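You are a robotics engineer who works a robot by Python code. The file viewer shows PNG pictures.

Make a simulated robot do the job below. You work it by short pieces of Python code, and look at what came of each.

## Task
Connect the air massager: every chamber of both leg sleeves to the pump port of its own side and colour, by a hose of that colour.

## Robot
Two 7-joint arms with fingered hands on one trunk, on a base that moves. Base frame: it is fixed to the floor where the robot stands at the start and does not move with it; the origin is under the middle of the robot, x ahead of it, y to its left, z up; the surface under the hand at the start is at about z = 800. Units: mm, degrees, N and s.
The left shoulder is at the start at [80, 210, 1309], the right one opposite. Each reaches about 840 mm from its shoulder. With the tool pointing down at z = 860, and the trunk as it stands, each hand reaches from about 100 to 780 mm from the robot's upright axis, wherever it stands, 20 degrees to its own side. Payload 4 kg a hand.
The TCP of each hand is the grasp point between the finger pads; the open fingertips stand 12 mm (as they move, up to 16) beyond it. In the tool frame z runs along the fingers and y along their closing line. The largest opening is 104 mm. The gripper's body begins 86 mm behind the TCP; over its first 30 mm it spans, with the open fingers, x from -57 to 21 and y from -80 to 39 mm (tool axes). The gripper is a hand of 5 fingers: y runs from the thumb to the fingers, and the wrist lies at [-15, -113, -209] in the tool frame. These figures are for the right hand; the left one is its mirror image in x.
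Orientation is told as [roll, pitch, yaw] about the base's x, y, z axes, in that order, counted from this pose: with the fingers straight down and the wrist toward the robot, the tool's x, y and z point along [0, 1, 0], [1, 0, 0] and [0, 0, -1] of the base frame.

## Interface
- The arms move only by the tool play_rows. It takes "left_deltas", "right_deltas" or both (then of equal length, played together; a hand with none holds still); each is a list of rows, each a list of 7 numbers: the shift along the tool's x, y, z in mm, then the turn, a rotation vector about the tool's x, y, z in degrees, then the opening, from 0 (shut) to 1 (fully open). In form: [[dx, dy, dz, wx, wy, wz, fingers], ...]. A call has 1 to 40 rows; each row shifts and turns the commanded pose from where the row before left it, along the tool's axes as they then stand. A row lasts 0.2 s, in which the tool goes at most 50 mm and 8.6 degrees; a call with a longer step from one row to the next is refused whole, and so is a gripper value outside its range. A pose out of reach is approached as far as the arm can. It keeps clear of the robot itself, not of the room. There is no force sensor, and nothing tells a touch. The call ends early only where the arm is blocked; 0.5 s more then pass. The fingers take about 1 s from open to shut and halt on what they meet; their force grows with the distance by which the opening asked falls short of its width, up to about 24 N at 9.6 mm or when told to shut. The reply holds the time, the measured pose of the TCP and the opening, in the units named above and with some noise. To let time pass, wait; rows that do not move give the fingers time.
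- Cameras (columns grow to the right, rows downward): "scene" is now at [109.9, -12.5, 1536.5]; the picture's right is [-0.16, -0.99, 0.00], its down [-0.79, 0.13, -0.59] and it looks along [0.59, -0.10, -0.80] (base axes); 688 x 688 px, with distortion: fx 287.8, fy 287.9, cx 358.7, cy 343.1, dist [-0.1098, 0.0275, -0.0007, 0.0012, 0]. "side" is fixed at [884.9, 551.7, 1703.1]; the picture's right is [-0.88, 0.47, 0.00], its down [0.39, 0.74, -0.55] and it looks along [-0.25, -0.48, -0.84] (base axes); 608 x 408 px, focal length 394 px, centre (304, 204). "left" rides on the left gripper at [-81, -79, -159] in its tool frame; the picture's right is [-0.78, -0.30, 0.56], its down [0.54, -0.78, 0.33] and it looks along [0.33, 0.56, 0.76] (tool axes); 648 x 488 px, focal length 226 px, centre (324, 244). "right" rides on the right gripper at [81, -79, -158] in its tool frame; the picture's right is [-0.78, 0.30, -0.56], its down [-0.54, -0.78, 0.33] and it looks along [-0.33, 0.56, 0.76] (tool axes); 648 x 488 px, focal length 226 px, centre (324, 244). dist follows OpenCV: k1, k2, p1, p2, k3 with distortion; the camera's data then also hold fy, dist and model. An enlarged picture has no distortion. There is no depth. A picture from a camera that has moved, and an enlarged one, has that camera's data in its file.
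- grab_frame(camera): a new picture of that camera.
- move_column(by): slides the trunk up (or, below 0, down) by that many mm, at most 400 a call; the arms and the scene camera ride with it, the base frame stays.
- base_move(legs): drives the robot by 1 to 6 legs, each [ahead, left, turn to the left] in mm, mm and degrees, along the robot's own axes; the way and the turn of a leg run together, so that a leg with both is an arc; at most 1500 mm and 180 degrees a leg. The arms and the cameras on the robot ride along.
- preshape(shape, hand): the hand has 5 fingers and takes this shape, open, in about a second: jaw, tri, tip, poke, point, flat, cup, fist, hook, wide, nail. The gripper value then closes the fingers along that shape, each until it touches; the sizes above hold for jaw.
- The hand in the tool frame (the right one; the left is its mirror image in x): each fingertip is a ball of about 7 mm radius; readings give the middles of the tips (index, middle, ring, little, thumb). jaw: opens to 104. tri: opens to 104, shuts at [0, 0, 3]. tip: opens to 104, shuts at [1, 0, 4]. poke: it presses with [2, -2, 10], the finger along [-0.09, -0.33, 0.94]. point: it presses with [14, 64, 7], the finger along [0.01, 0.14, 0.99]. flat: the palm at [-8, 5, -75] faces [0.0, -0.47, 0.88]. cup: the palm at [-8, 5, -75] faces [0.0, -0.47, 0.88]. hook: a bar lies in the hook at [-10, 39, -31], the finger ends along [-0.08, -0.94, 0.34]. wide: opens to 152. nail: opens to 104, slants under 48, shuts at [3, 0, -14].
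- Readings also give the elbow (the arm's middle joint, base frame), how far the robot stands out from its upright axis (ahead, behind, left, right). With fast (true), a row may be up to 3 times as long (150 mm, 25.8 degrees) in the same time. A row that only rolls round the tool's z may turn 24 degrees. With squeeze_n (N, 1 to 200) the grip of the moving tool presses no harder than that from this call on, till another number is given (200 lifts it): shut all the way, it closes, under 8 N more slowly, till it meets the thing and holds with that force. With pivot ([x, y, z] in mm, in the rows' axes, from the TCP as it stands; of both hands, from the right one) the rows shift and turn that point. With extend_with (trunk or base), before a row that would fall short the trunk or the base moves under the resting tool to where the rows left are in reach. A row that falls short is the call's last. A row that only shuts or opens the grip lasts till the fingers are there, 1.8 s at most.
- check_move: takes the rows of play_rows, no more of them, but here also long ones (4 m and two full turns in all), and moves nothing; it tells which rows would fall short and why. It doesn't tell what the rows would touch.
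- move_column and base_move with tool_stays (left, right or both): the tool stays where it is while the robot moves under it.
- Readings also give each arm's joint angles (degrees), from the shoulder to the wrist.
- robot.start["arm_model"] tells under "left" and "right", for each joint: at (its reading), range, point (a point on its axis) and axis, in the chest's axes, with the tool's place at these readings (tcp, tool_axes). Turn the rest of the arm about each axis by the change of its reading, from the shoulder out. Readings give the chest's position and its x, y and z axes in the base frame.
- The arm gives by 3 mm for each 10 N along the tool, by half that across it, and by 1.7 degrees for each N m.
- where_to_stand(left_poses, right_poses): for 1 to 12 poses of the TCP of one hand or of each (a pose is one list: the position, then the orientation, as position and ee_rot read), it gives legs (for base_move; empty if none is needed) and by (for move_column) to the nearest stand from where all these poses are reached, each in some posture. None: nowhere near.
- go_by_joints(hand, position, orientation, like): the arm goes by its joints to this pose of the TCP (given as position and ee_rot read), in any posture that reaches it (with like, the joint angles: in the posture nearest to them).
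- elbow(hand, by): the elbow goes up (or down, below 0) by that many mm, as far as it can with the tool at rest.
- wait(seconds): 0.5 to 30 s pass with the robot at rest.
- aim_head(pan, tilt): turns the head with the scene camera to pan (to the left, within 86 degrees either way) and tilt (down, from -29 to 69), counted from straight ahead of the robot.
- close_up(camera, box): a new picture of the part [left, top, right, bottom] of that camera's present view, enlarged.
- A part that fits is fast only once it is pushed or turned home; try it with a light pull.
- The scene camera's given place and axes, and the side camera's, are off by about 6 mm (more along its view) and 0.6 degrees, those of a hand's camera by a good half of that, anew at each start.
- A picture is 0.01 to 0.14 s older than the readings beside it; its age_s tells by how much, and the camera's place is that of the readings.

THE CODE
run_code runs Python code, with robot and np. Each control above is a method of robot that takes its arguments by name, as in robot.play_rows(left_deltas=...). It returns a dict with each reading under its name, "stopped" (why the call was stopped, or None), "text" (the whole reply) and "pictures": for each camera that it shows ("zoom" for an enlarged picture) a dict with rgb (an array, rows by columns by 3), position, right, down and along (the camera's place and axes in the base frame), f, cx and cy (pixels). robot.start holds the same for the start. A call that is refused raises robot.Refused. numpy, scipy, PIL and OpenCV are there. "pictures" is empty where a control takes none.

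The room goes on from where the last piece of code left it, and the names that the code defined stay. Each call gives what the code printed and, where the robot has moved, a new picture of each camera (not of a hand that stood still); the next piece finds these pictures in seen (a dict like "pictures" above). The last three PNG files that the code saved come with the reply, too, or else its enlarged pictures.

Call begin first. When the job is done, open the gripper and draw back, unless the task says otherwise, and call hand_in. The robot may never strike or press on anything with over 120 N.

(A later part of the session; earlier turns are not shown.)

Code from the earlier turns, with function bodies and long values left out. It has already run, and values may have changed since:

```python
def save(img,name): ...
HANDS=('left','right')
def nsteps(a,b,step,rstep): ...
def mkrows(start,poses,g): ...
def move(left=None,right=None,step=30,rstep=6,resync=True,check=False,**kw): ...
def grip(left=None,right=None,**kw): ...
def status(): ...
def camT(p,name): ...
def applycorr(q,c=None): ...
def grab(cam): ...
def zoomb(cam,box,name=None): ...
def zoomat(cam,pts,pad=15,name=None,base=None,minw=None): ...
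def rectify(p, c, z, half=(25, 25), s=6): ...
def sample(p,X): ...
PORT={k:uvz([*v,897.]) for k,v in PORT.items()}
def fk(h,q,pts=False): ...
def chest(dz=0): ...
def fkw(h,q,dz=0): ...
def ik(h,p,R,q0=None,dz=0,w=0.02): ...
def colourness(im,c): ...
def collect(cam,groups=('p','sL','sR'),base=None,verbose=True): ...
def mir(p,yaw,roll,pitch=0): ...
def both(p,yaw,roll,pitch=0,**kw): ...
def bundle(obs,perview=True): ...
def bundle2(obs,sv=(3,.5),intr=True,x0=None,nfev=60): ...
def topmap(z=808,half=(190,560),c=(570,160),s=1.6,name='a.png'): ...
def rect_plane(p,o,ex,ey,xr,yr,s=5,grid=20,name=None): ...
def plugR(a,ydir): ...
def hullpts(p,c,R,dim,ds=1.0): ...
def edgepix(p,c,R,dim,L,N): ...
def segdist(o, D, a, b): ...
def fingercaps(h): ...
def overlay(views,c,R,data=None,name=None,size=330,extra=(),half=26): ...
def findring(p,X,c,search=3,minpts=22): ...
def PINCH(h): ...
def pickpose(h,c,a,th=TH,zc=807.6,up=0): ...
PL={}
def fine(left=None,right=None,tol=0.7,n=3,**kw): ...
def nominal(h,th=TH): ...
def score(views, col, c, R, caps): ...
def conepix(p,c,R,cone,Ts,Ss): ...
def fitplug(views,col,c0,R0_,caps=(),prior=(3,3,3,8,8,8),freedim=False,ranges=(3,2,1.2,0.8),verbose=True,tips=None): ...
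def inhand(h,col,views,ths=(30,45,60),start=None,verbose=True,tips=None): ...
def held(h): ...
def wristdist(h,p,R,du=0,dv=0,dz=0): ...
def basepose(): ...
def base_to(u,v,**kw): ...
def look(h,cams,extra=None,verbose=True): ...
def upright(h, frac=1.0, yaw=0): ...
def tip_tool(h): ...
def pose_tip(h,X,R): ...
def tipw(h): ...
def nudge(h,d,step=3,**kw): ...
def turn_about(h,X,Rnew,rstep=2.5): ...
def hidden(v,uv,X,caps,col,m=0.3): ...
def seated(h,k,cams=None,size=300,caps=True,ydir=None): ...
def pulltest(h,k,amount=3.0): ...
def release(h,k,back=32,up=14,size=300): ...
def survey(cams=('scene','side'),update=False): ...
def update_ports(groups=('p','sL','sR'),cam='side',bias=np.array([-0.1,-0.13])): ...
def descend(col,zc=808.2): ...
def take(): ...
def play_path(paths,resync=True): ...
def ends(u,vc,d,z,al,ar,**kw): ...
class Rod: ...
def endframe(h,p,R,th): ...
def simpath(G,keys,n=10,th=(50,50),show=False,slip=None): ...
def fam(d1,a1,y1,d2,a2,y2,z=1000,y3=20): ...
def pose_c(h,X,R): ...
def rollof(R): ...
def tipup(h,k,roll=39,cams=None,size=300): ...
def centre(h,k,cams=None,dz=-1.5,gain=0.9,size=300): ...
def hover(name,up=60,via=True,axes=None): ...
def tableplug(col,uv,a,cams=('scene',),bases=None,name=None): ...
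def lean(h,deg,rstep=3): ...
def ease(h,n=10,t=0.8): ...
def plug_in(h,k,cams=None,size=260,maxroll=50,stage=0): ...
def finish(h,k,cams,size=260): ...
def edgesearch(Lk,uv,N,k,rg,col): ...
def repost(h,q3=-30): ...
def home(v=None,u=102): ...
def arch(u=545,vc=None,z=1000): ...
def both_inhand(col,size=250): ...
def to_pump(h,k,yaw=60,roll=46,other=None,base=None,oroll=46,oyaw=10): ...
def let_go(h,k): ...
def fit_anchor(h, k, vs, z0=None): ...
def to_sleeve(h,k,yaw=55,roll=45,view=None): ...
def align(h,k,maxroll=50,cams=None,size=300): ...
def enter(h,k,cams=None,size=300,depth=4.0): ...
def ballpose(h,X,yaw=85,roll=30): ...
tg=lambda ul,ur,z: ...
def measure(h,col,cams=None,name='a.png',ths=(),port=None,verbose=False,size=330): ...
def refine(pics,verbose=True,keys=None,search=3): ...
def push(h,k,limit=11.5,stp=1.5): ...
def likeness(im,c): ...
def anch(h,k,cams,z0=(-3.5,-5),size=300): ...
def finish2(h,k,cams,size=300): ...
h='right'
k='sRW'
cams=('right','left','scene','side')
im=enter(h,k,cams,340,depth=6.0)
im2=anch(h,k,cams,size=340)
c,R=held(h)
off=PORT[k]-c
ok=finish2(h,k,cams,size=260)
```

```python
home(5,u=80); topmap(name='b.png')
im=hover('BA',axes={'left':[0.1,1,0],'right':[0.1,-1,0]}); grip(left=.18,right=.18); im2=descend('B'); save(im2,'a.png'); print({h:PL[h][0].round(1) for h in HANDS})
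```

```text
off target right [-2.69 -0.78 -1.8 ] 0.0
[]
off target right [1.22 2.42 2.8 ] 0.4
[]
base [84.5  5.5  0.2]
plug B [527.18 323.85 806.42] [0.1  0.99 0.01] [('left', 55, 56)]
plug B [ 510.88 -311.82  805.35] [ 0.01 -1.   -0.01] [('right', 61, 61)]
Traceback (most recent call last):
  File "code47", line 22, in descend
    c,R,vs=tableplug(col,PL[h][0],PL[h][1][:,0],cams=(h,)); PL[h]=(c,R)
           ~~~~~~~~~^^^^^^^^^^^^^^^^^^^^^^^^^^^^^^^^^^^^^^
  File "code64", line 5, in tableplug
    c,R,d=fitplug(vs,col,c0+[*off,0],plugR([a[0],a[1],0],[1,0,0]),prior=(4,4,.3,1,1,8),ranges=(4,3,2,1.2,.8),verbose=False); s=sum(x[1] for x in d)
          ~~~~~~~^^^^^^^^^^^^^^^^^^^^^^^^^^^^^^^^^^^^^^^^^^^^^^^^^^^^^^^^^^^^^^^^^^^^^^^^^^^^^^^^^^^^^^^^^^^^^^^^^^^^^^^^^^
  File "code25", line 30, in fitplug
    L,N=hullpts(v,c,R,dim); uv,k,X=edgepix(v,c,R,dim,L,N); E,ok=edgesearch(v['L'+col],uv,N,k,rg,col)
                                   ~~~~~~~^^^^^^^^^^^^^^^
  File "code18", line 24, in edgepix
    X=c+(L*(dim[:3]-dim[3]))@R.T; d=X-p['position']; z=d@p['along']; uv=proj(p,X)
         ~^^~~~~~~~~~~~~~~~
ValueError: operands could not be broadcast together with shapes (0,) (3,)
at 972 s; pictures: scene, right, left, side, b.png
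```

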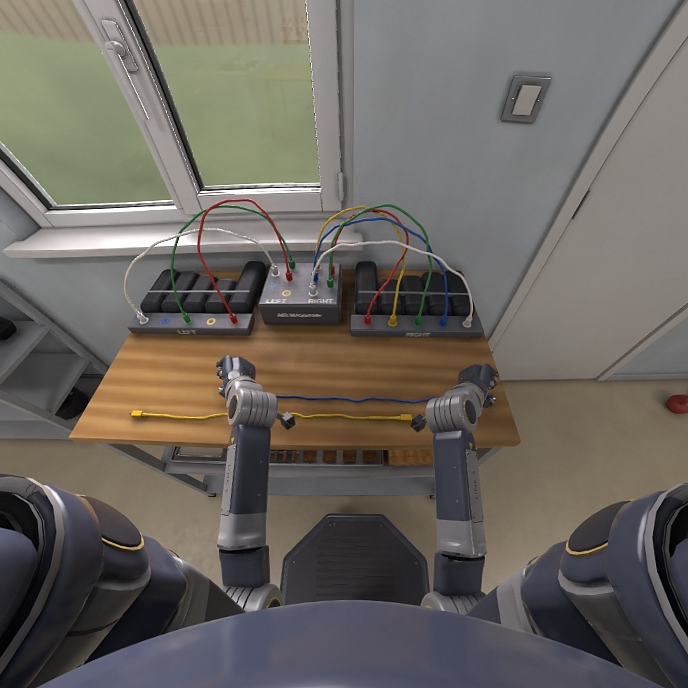

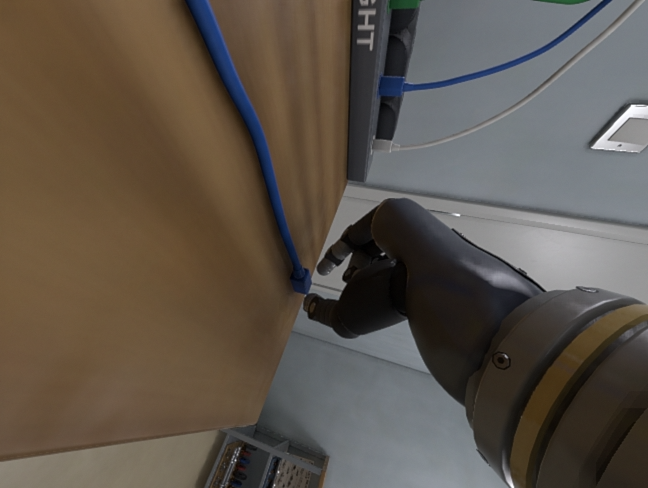

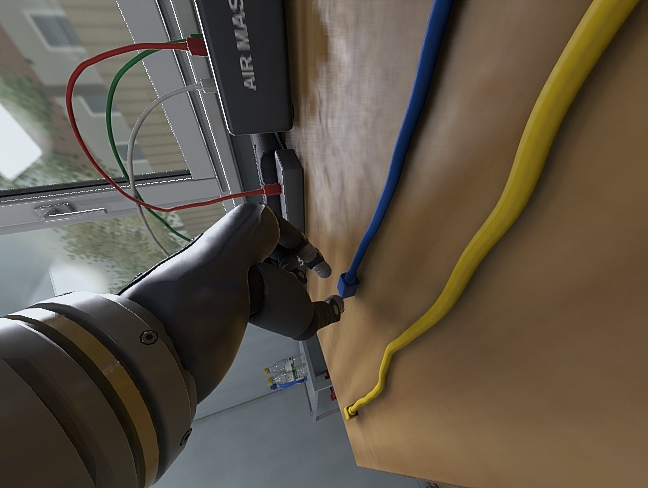

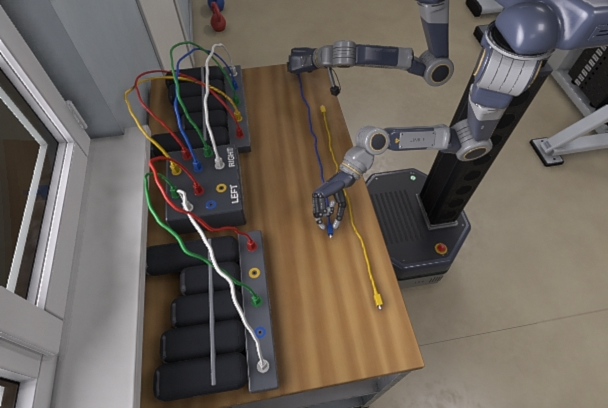

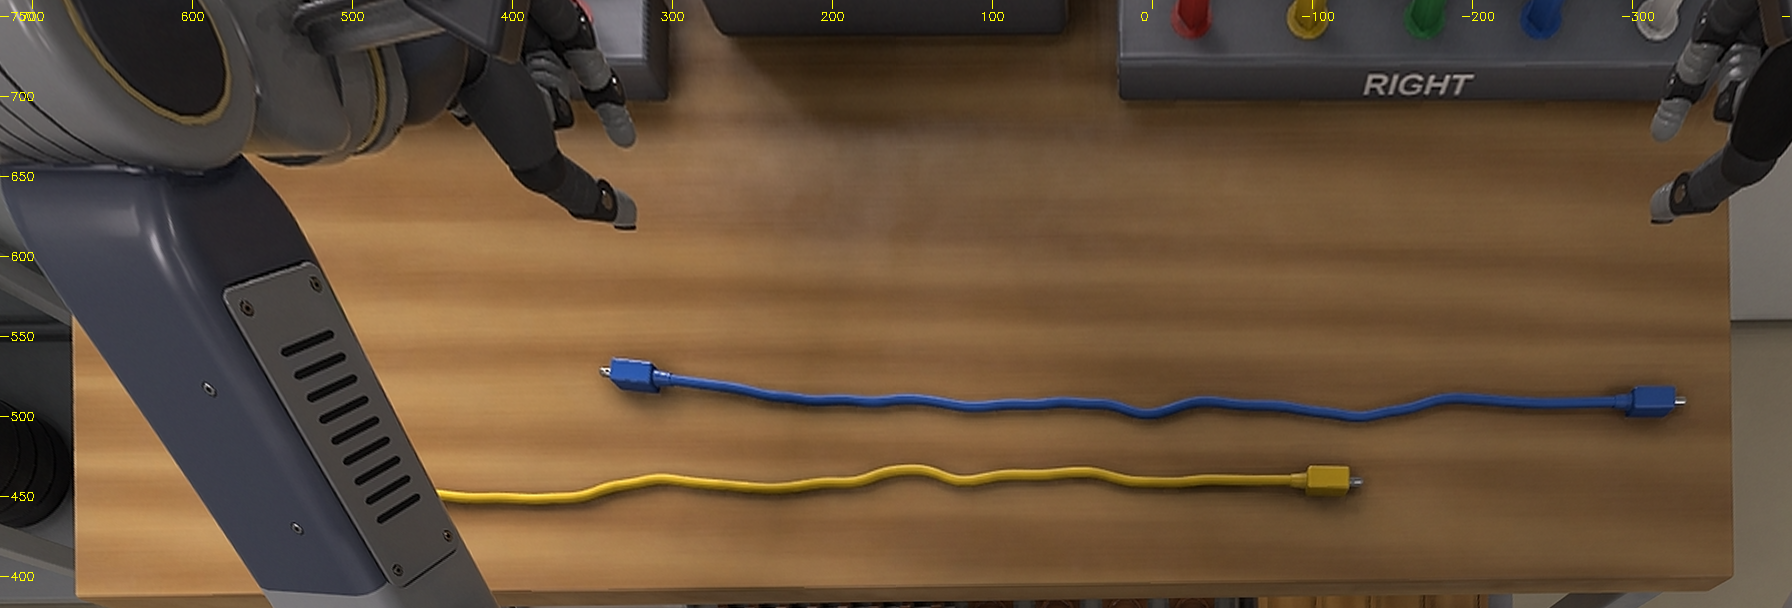

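```python
_fitplug0=fitplug
def fitplug(vs,col,c0,R0,*a,**kw):
    try: return _fitplug0(vs,col,c0,R0,*a,**kw)
    except ValueError: print('fit failed'); return np.array(c0,float),R0,[('x',0,0)]
print({h:(PL[h][0].round(1),PL[h][1][:,0]) for h in HANDS})
ims=[]
for h in HANDS:
    c,R,vs=tableplug('B',PL[h][0],PL[h][1][:,0],cams=(h,)); ims.append(overlay(vs,c,R,size=400))
save(np.concatenate(ims,1),'a.png')
```

```text
{'left': (array([527.2, 323.8, 806.4]), array([0.1 , 0.99, 0.01])), 'right': (array([ 510.9, -311.8,  805.4]), array([ 0.01, -1.  , -0.01]))}
plug B [526.94 323.73 806.28] [0.11 0.99 0.01] [('left', 40, 40)]
plug B [ 510.93 -312.06  806.09] [ 0.03 -1.   -0.  ] [('right', 50, 50)]
at 972 s; pictures: a.png
```

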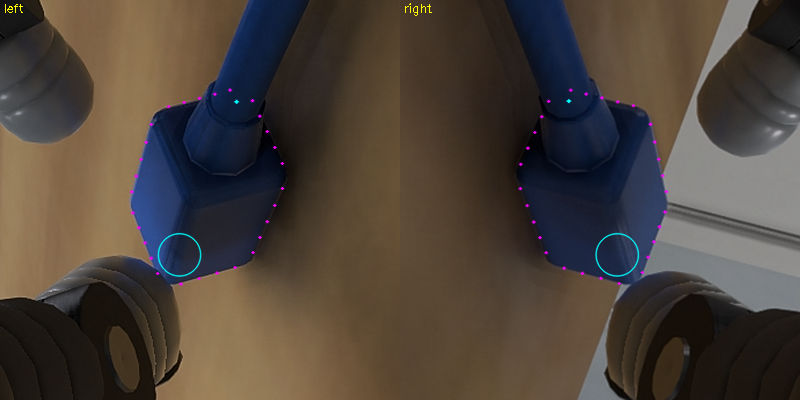

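```python
im2=descend('B'); save(im2,'a.png')
im=take(); save(im,'b.png'); both_inhand('B')
```

```text
plug B [527.2  323.91 806.44] [0.1  0.99 0.02] [('left', 40, 40)]
plug B [ 509.84 -313.52  806.26] [ 0.02 -1.    0.  ] [('right', 48, 48)]
{'left': array([-0.6, -0.6, -0.4]), 'right': array([-0.3,  0.4,  1.8])}
left 7.1 [-0.7, 10.5, 4.0] [-0.7, -12.1, 2.8]
right 9.5 [1.1, 9.5, 4.1] [0.8, -11.3, 2.0]
left [('left', 22, 22), ('scene', 15, 15), ('side', 28, 34)] c_tool [-1.35 -1.74  5.71] theta 46.2 a_y -0.5 axis [0.09 0.99 0.07] tip [527.7  345.46 820.09]
right [('right', 16, 16), ('scene', 25, 25), ('side', 0, 0)] c_tool [ 1.1  -1.29  5.1 ] theta 48.8 a_y 2.5 axis [ 0.06 -1.    0.01] tip [ 510.63 -333.27  819.01]
at 978 s; pictures: scene, right, left, side, a.png, b.png
```

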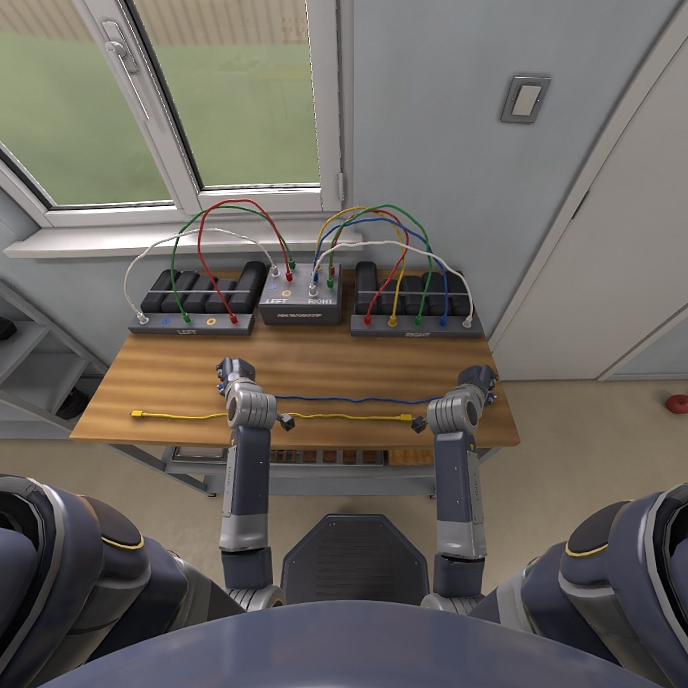

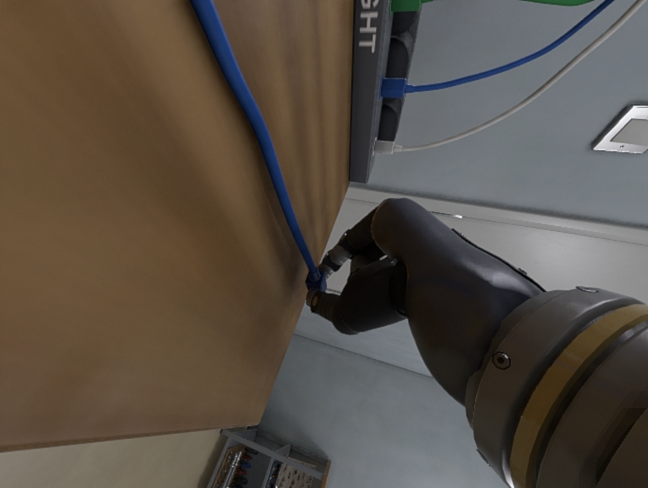

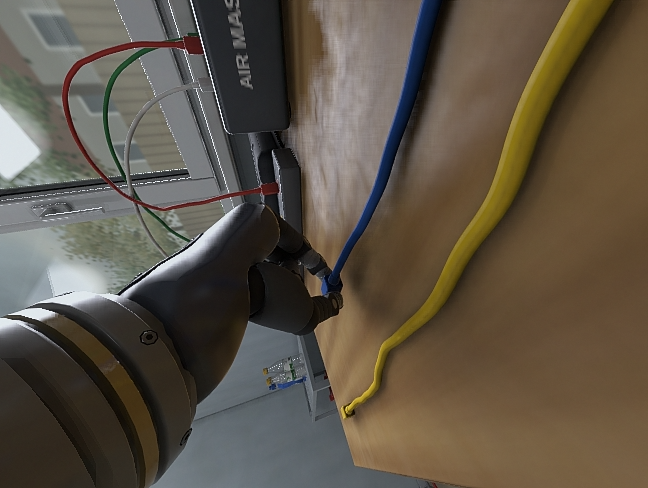

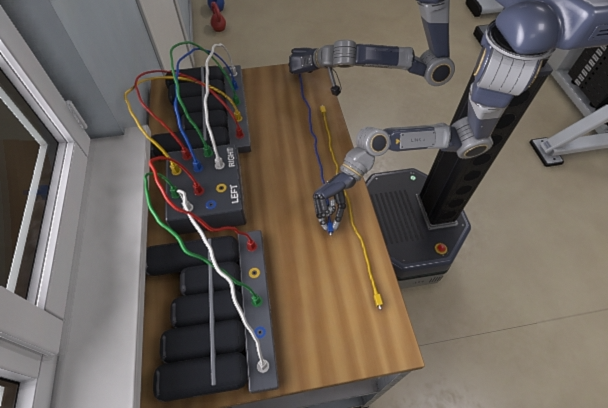

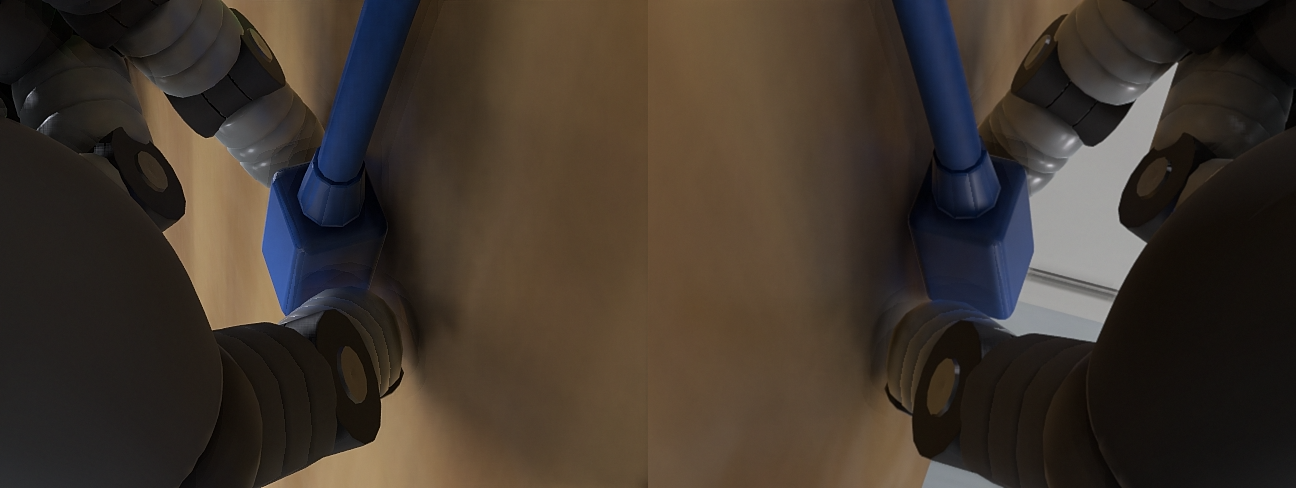

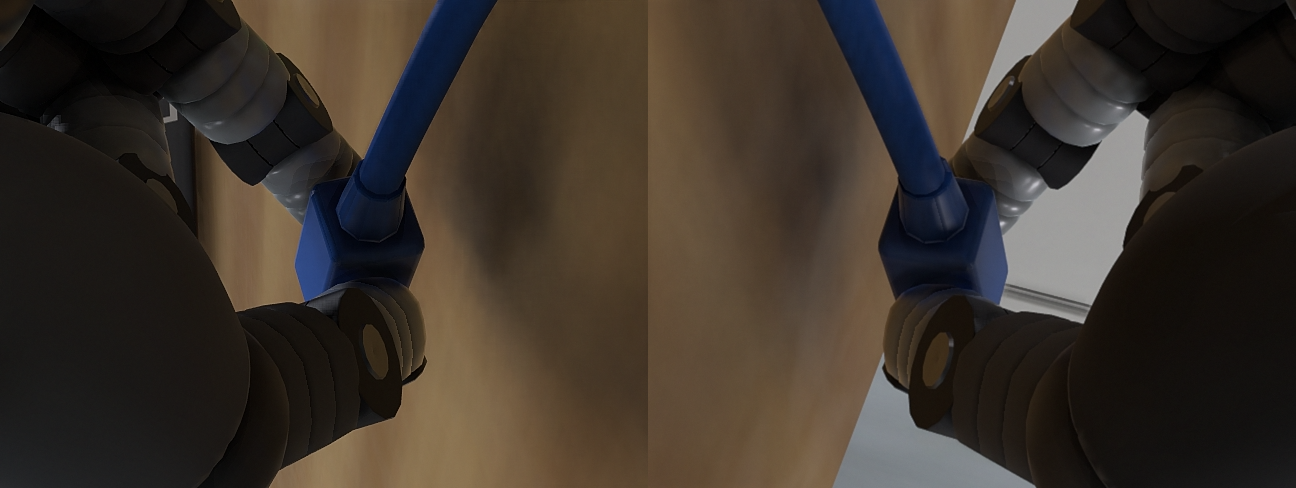

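```python
if arch(u=530):
    both_inhand('B')
    h='right';k='pLB'
    im=to_pump(h,k,other=[645,515,945]); save(im,'a.png'); status()
```

```text
left [('left', 17, 18), ('scene', 23, 23), ('side', 14, 14)] c_tool [-3.31  0.45  3.48] theta 46.3 a_y -1.7 axis [ 0.01 -0.1  -0.99] tip [529.19 152.4  977.88]
right [('right', 12, 19), ('scene', 27, 30), ('side', 51, 56)] c_tool [ 1.62 -1.32  3.22] theta 47.1 a_y -0.7 axis [ 0.03  0.1  -0.99] tip [ 529.05 -142.36  977.05]
base [100.1 354.2   0. ]
p 6 shift [-0.04  0.05 -0.  ] res 0.18
right [20, 40, 0, 29]  c_tool [2.3 0.3 4.9] theta 46.5 axis [ 0.04  0.02 -1.  ] tip-port [-8.   4.3 46.6] cmd-cur [0. 0. 0.]
left [645.15 515.91 944.7 ] rpy [-46.1   0.   10. ] w 6.9 q [-20.8, 29.2, 47.6, 100.7, 26.7, -90.2, 5.1] elbow [302.22 499.54 918.2 ]
right [800.98 247.32 956.3 ] rpy [ 46.   -0.2 -60. ] w 7.8 q [-41.8, 47.2, 43.6, 75.5, -45.6, -54.9, 74.4] elbow [328.18 290.22 972.3 ]
chest [ 103.02  353.12 1187.2 ] t 995.0
at 998 s; pictures: scene, right, left, side, a.png
```

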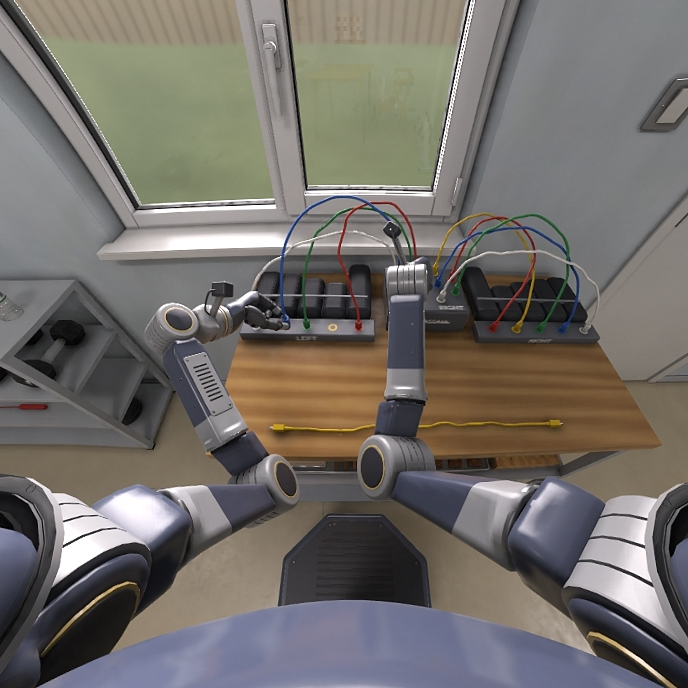

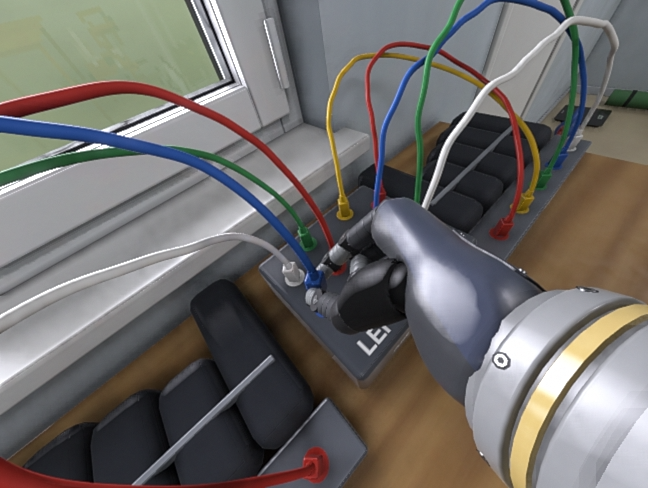

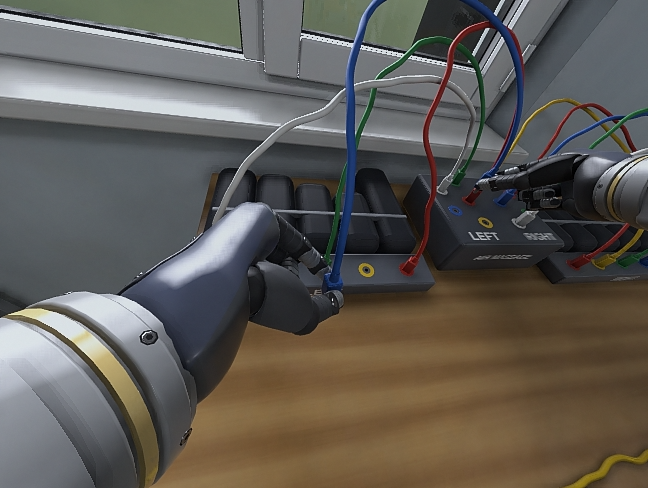

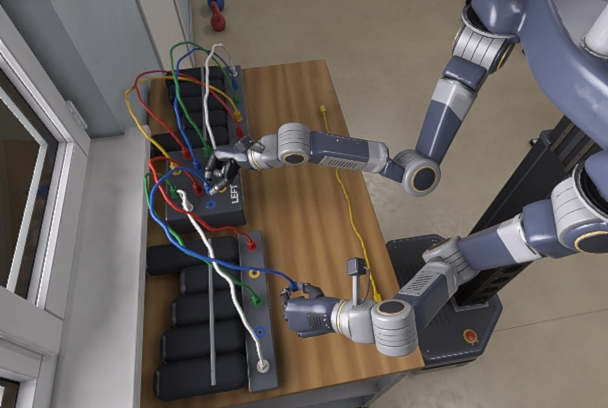

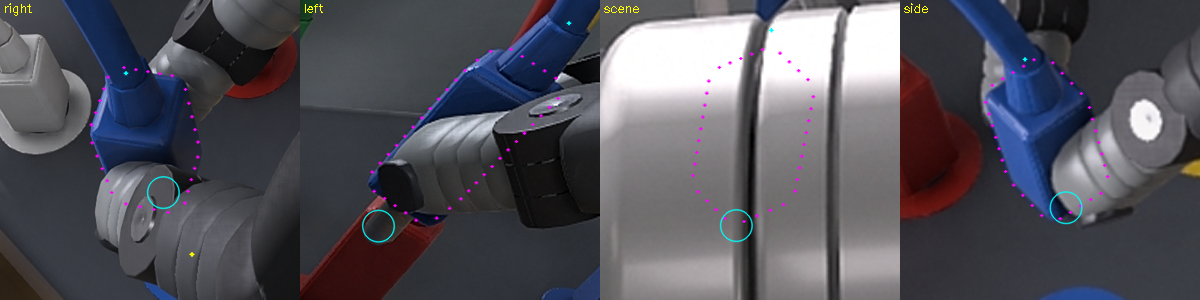

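```python
cams=('right','left','side')
ok=plug_in(h,k,cams); print(ok)
if ok: let_go(h,k)
```

```text
hand [ 43.47  -0.05 -59.99]
right [21, 35, 17]  c_tool [ 1.7 -0.1  5.1] theta 46.0 axis [ 0.   -0.03 -1.  ] tip-port [-0.8 -1.5  6.9] cmd-cur [0. 0. 0.]
right [22, 29, 19]  c_tool [ 2.3 -0.1  4.5] theta 46.2 axis [-0.   -0.01 -1.  ] tip-port [ 0.3 -0.3  4.4] cmd-cur [-0.5  0.3 -0.7]
anchored [('right', 16, 21), ('left', 17, 27), ('side', 16, 26)] tip-port [ 0.07  0.07 -3.48] axis [-0.01  0.02 -1.  ]
right [15, 23, 19] (anchored) c_tool [ 2.3 -0.8  3.6] theta 46.2 axis [-0.01  0.02 -1.  ] tip-port [ 0.1  0.1 -3.5] cmd-cur [-1.6  1.1 -3.7]
anchored [('right', 21, 21), ('left', 27, 30), ('side', 10, 26)] tip-port [ 0.09  0.07 -3.95] axis [ 0.    0.01 -1.  ]
right [19, 26, 13] (anchored) c_tool [ 2.2 -1.   4. ] theta 46.8 axis [ 0.    0.01 -1.  ] tip-port [ 0.1  0.1 -3.9] cmd-cur [-1.5  1.5 -3.6]
anchored [('right', 21, 21), ('left', 28, 32), ('side', 9, 26)] tip-port [ 0.08  0.07 -3.55] axis [-0.  0. -1.]
right [15, 31, 13] (anchored) c_tool [ 2.5 -1.   3.9] theta 46.3 axis [-0.  0. -1.] tip-port [ 0.1  0.1 -3.5] cmd-cur [-1.4  1.7 -3.7]
anchored [('right', 20, 20), ('left', 26, 31), ('side', 10, 25)] tip-port [ 0.11  0.01 -3.52] axis [ 0.01 -0.01 -1.  ]
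right [19, 30, 14] (anchored) c_tool [ 2.4 -1.   3.8] theta 47.0 axis [ 0.01 -0.01 -1.  ] tip-port [ 0.1  0.  -3.5] cmd-cur [-1.2  1.4 -3.7]
not at the detent
False
at 1012 s; pictures: scene, right, side, a.png
```

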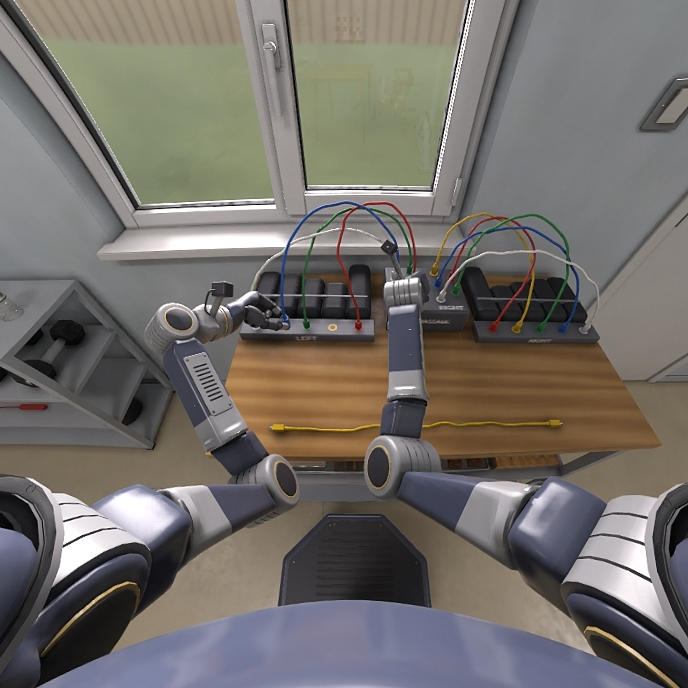

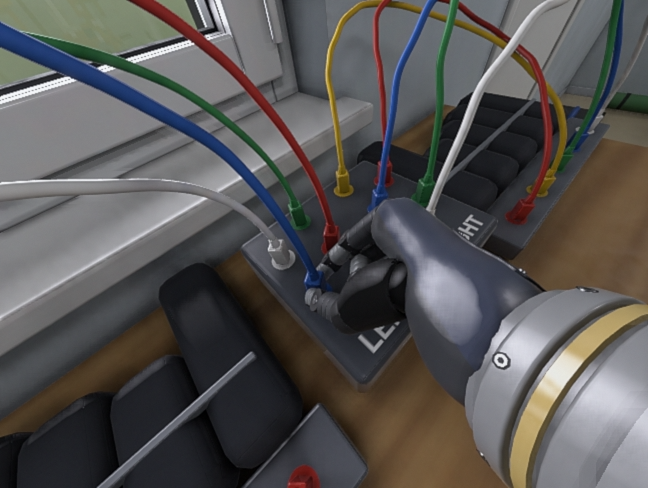

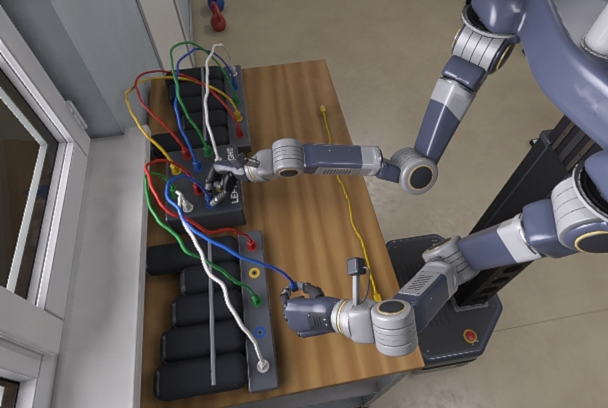

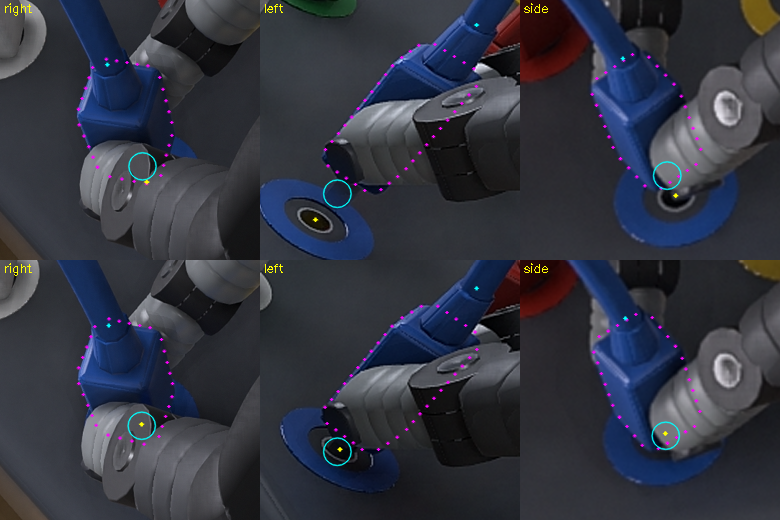

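```python
ok=finish2(h,k,cams,size=260); print(ok)
if ok: let_go(h,k)
```

```text
anchored [('right', 15, 16), ('left', 34, 36), ('side', 8, 24)] tip-port [ 0.26  0.04 -3.32] axis [ 0.04 -0.02 -1.  ]
cmd-cur [ 0.24  1.29 -3.46]
need 7.6 e0 -4.5 [(0.1, -5.9), (-0.2, -7.7), (0.2, -8.8), (3.1, -7.4), (3.4, -8.6), (3.6, -9.9), (7.3, -7.7), (7.7, -8.8), (7.8, -10.2), (8.1, -11.4), (8.3, -12.7)]
pLB [('right', 11, 13), ('left', 29, 32), ('side', 10, 16)] tip-port [  0.91   1.56 -10.37] tilt 2.3 cur z 898.2 cmd-cur [  0.31  -0.29 -12.66]
True
pull: hand rose 2.2 cmd-cur [-1.45  1.54  2.3 ]
pLB [('left', 46, 50), ('scene', 0, 0), ('side', 14, 17)] tip-port [ 1.3  -0.72 -7.7 ] tilt 1.3 cur z 917.2 cmd-cur [0. 0. 0.]
at 1025 s; pictures: scene, right, side, a.png
```

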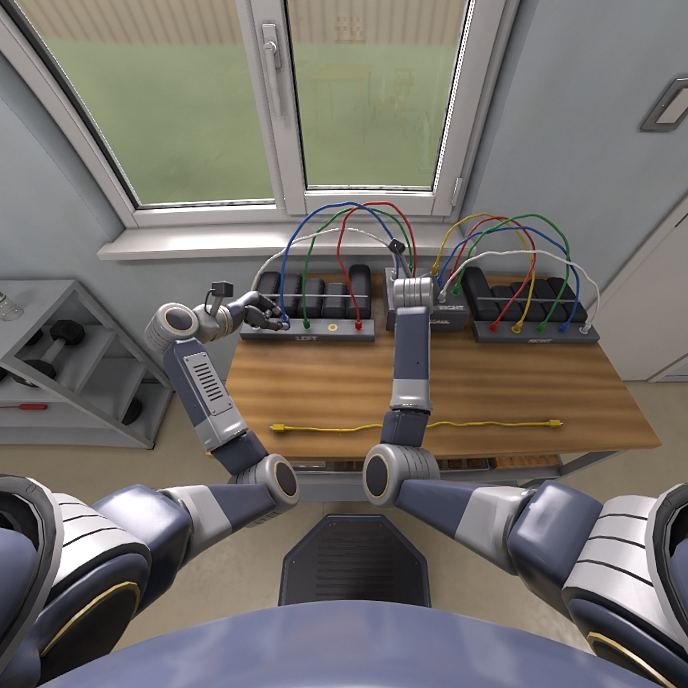

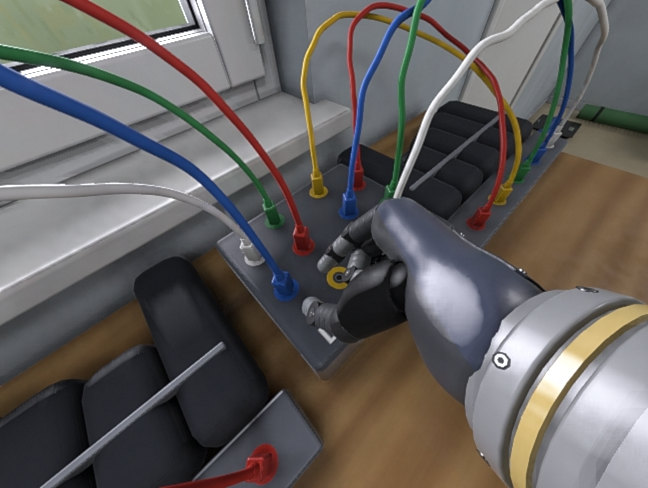

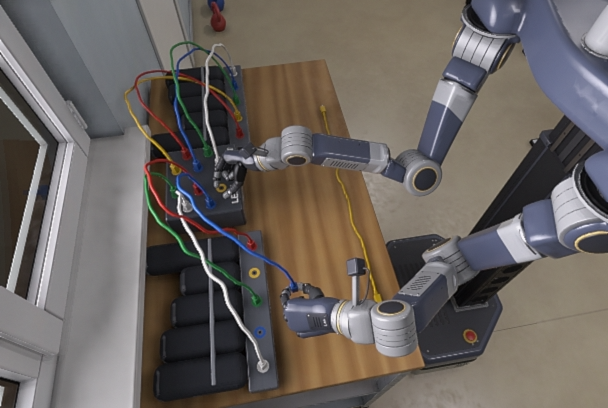

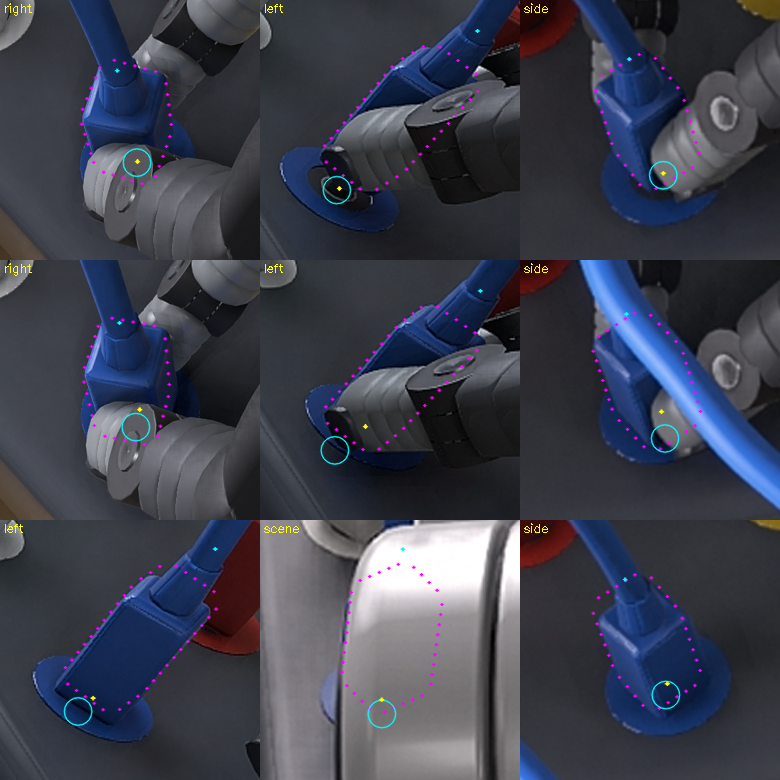

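```python
h='left';k='sLB'
im=to_sleeve(h,k,yaw=58); save(im,'a.png'); status()
```

```text
sL 3 shift [-0.19  0.02 -0.1 ] res 0.02
left [17, 48, 7, 17]  c_tool [-1.7  0.8  5.2] theta 46.7 axis [ 0.   -0.05 -1.  ] tip-port [-4.2 -4.  33.3] cmd-cur [0. 0. 0.]
left [722.45 558.9  889.  ] rpy [-45.    0.1  57.8] w 7.6 q [-40.7, 25.4, 50.5, 93.7, -21.3, -53.6, 59.8] elbow [261.68 474.49 909.1 ]
right [645.41 292.14 899.8 ] rpy [44.7 -0.2  0.2] w 27.8 q [-34.9, 26.6, 48.3, 94.2, 26.1, -80.5, 2.5] elbow [269.28 225.55 913.9 ]
chest [ 102.71  353.12 1186.1 ] t 1034.8
at 1035 s; pictures: scene, right, left, side, a.png
```

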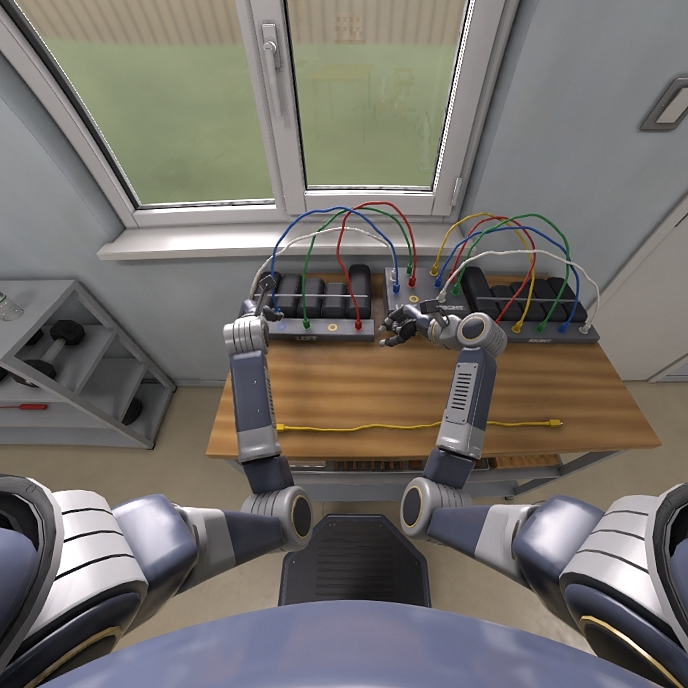

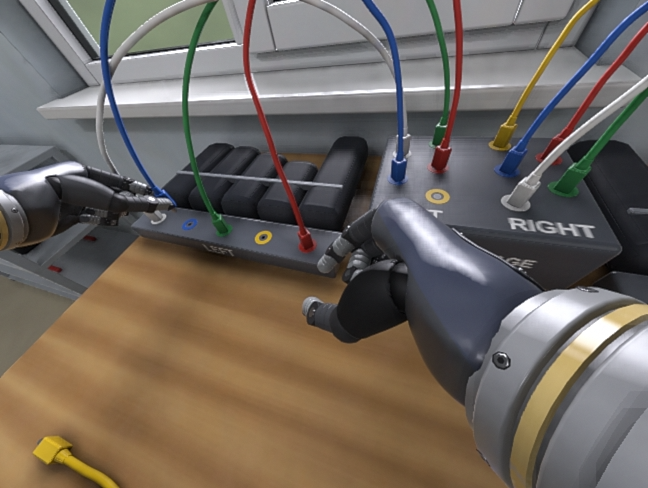

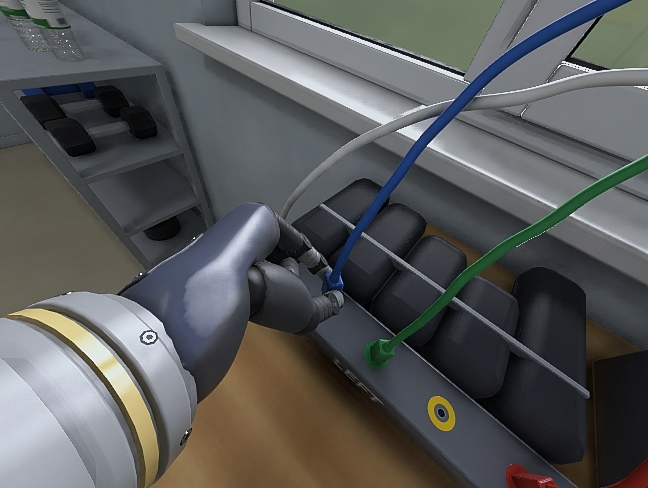

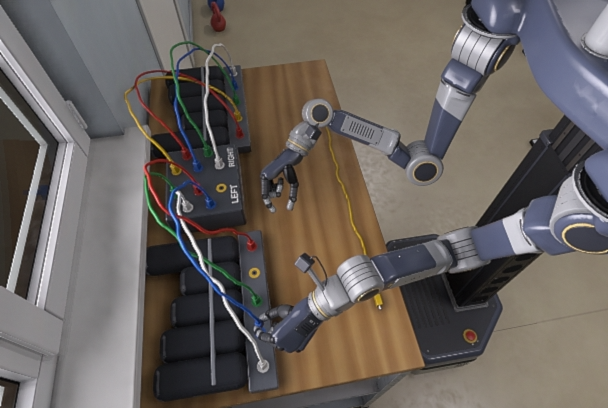

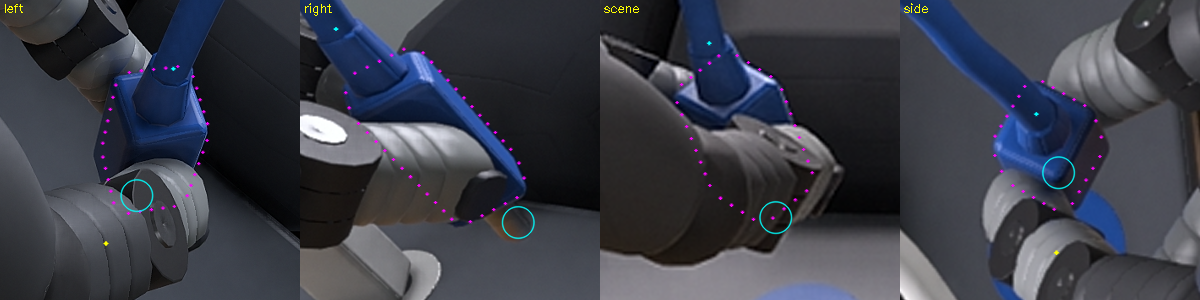

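```python
cams=('left','right','scene','side')
ok=plug_in(h,k,cams); print(ok)
if ok: let_go(h,k)
```

```text
hand [-43.35  -2.41  57.77]
left [11, 43, 4, 12]  c_tool [-0.3  0.6  6.3] theta 45.9 axis [ 0.01  0.04 -1.  ] tip-port [2.  1.6 9. ] cmd-cur [0. 0. 0.]
left [14, 31, 9, 14]  c_tool [-1.   0.6  4. ] theta 44.8 axis [-0.01  0.06 -1.  ] tip-port [0.5 2.6 4.5] cmd-cur [-1.3 -1.3  0.5]
left [13, 26, 6, 12]  c_tool [-0.7  0.9  4.8] theta 45.5 axis [ 0.01  0.07 -1.  ] tip-port [1.  1.3 2.8] cmd-cur [-1.3 -1.2 -0.3]
left [10, 33, 8, 15]  c_tool [-1.5  0.7  4.6] theta 45.4 axis [-0.01  0.04 -1.  ] tip-port [ 0.5 -1.6  1.8] cmd-cur [-1.4  0.1  1.3]
left [11, 28, 10, 14]  c_tool [-1.3  0.5  4.4] theta 45.4 axis [-0.    0.05 -1.  ] tip-port [-0.3 -1.3  2.3] cmd-cur [-1.1  0.9  0.8]
left [11, 28, 7, 13]  c_tool [-1.5  1.   4.4] theta 45.4 axis [ 0.01  0.06 -1.  ] tip-port [0.5 0.6 1.3] cmd-cur [-1.3  0.3  2. ]
anchored [('left', 15, 17), ('right', 40, 44), ('scene', 7, 16), ('side', 0, 0)] tip-port [ 0.02 -0.08 -4.37] axis [ 0.01 -0.03 -1.  ]
left [15, 40, 14, 2] (anchored) c_tool [-1.6  1.1  4.2] theta 48.0 axis [ 0.01 -0.03 -1.  ] tip-port [ 0.  -0.1 -4.4] cmd-cur [-0.9 -1.3 -4.3]
anchored [('left', 11, 17), ('right', 36, 44), ('scene', 8, 16), ('side', 0, 0)] tip-port [ 0.   -0.1  -4.82] axis [-0.01 -0.02 -1.  ]
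left [12, 38, 9, 2] (anchored) c_tool [-1.4  1.4  4.5] theta 49.7 axis [-0.01 -0.02 -1.  ] tip-port [ 0.  -0.1 -4.8] cmd-cur [-0.8 -1.4 -4.2]
need 5.2 e0 -4.2 [(0.3, -5.4), (1.3, -5.9), (1.2, -7.5), (5.4, -4.8), (5.8, -5.9), (5.2, -8.0), (5.4, -9.3), (5.4, -10.8), (5.7, -12.0)]
sLB [('left', 12, 13), ('right', 31, 33), ('scene', 15, 17), ('side', 0, 0)] tip-port [ 0.72  1.23 -8.63] tilt 2.4 cur z 845.2 cmd-cur [ -0.98  -0.88 -12.01]
False
at 1050 s; pictures: scene, left, side, a.png
```

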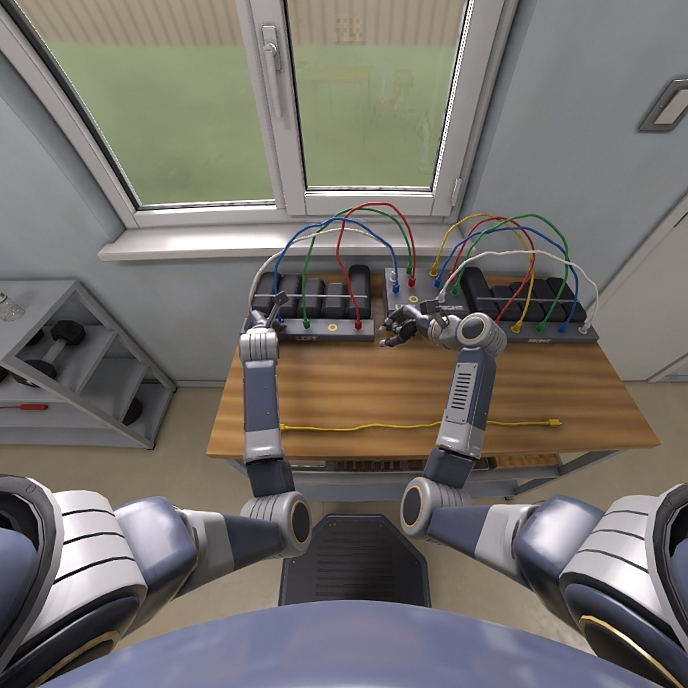

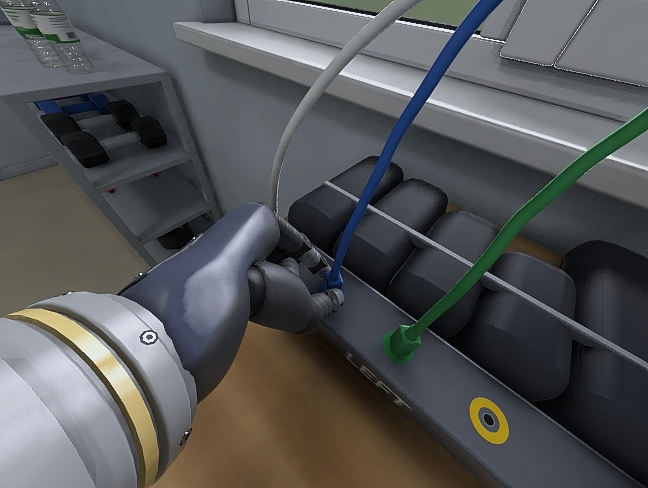

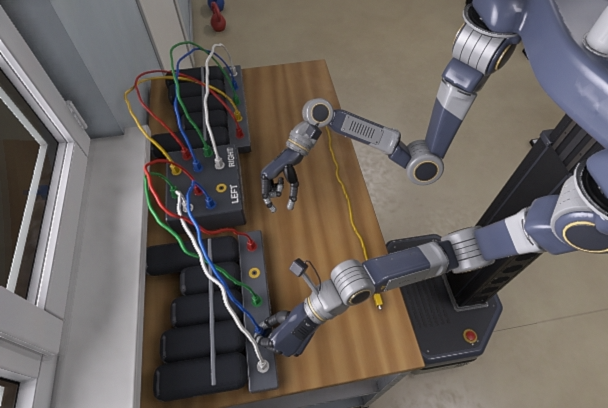

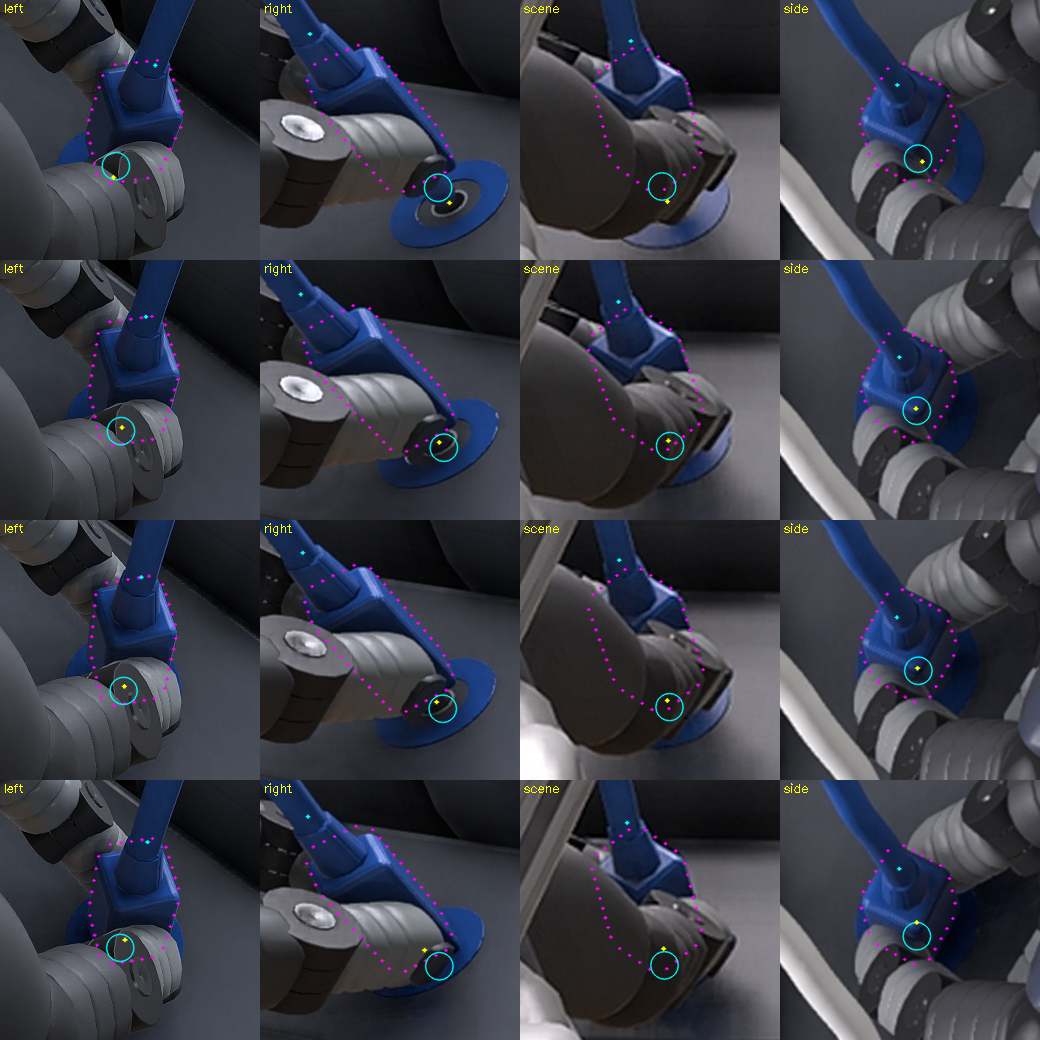

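```python
let_go(h,k); z=zoomat('right',np.array([PORT[k]+[0,0,12],PORT['sLG']+[0,0,12],PORT['sLW']+[0,0,12]]),pad=14,name='b.png')
```

```text
pull: hand rose 1.3 cmd-cur [ 0.83 -1.27  3.2 ]
sLB [('right', 48, 49), ('scene', 19, 22), ('side', 0, 0)] tip-port [  0.34   0.97 -10.08] tilt 2.1 cur z 862.1 cmd-cur [0. 0. 0.]
at 1056 s; pictures: scene, left, side, a.png, b.png
```

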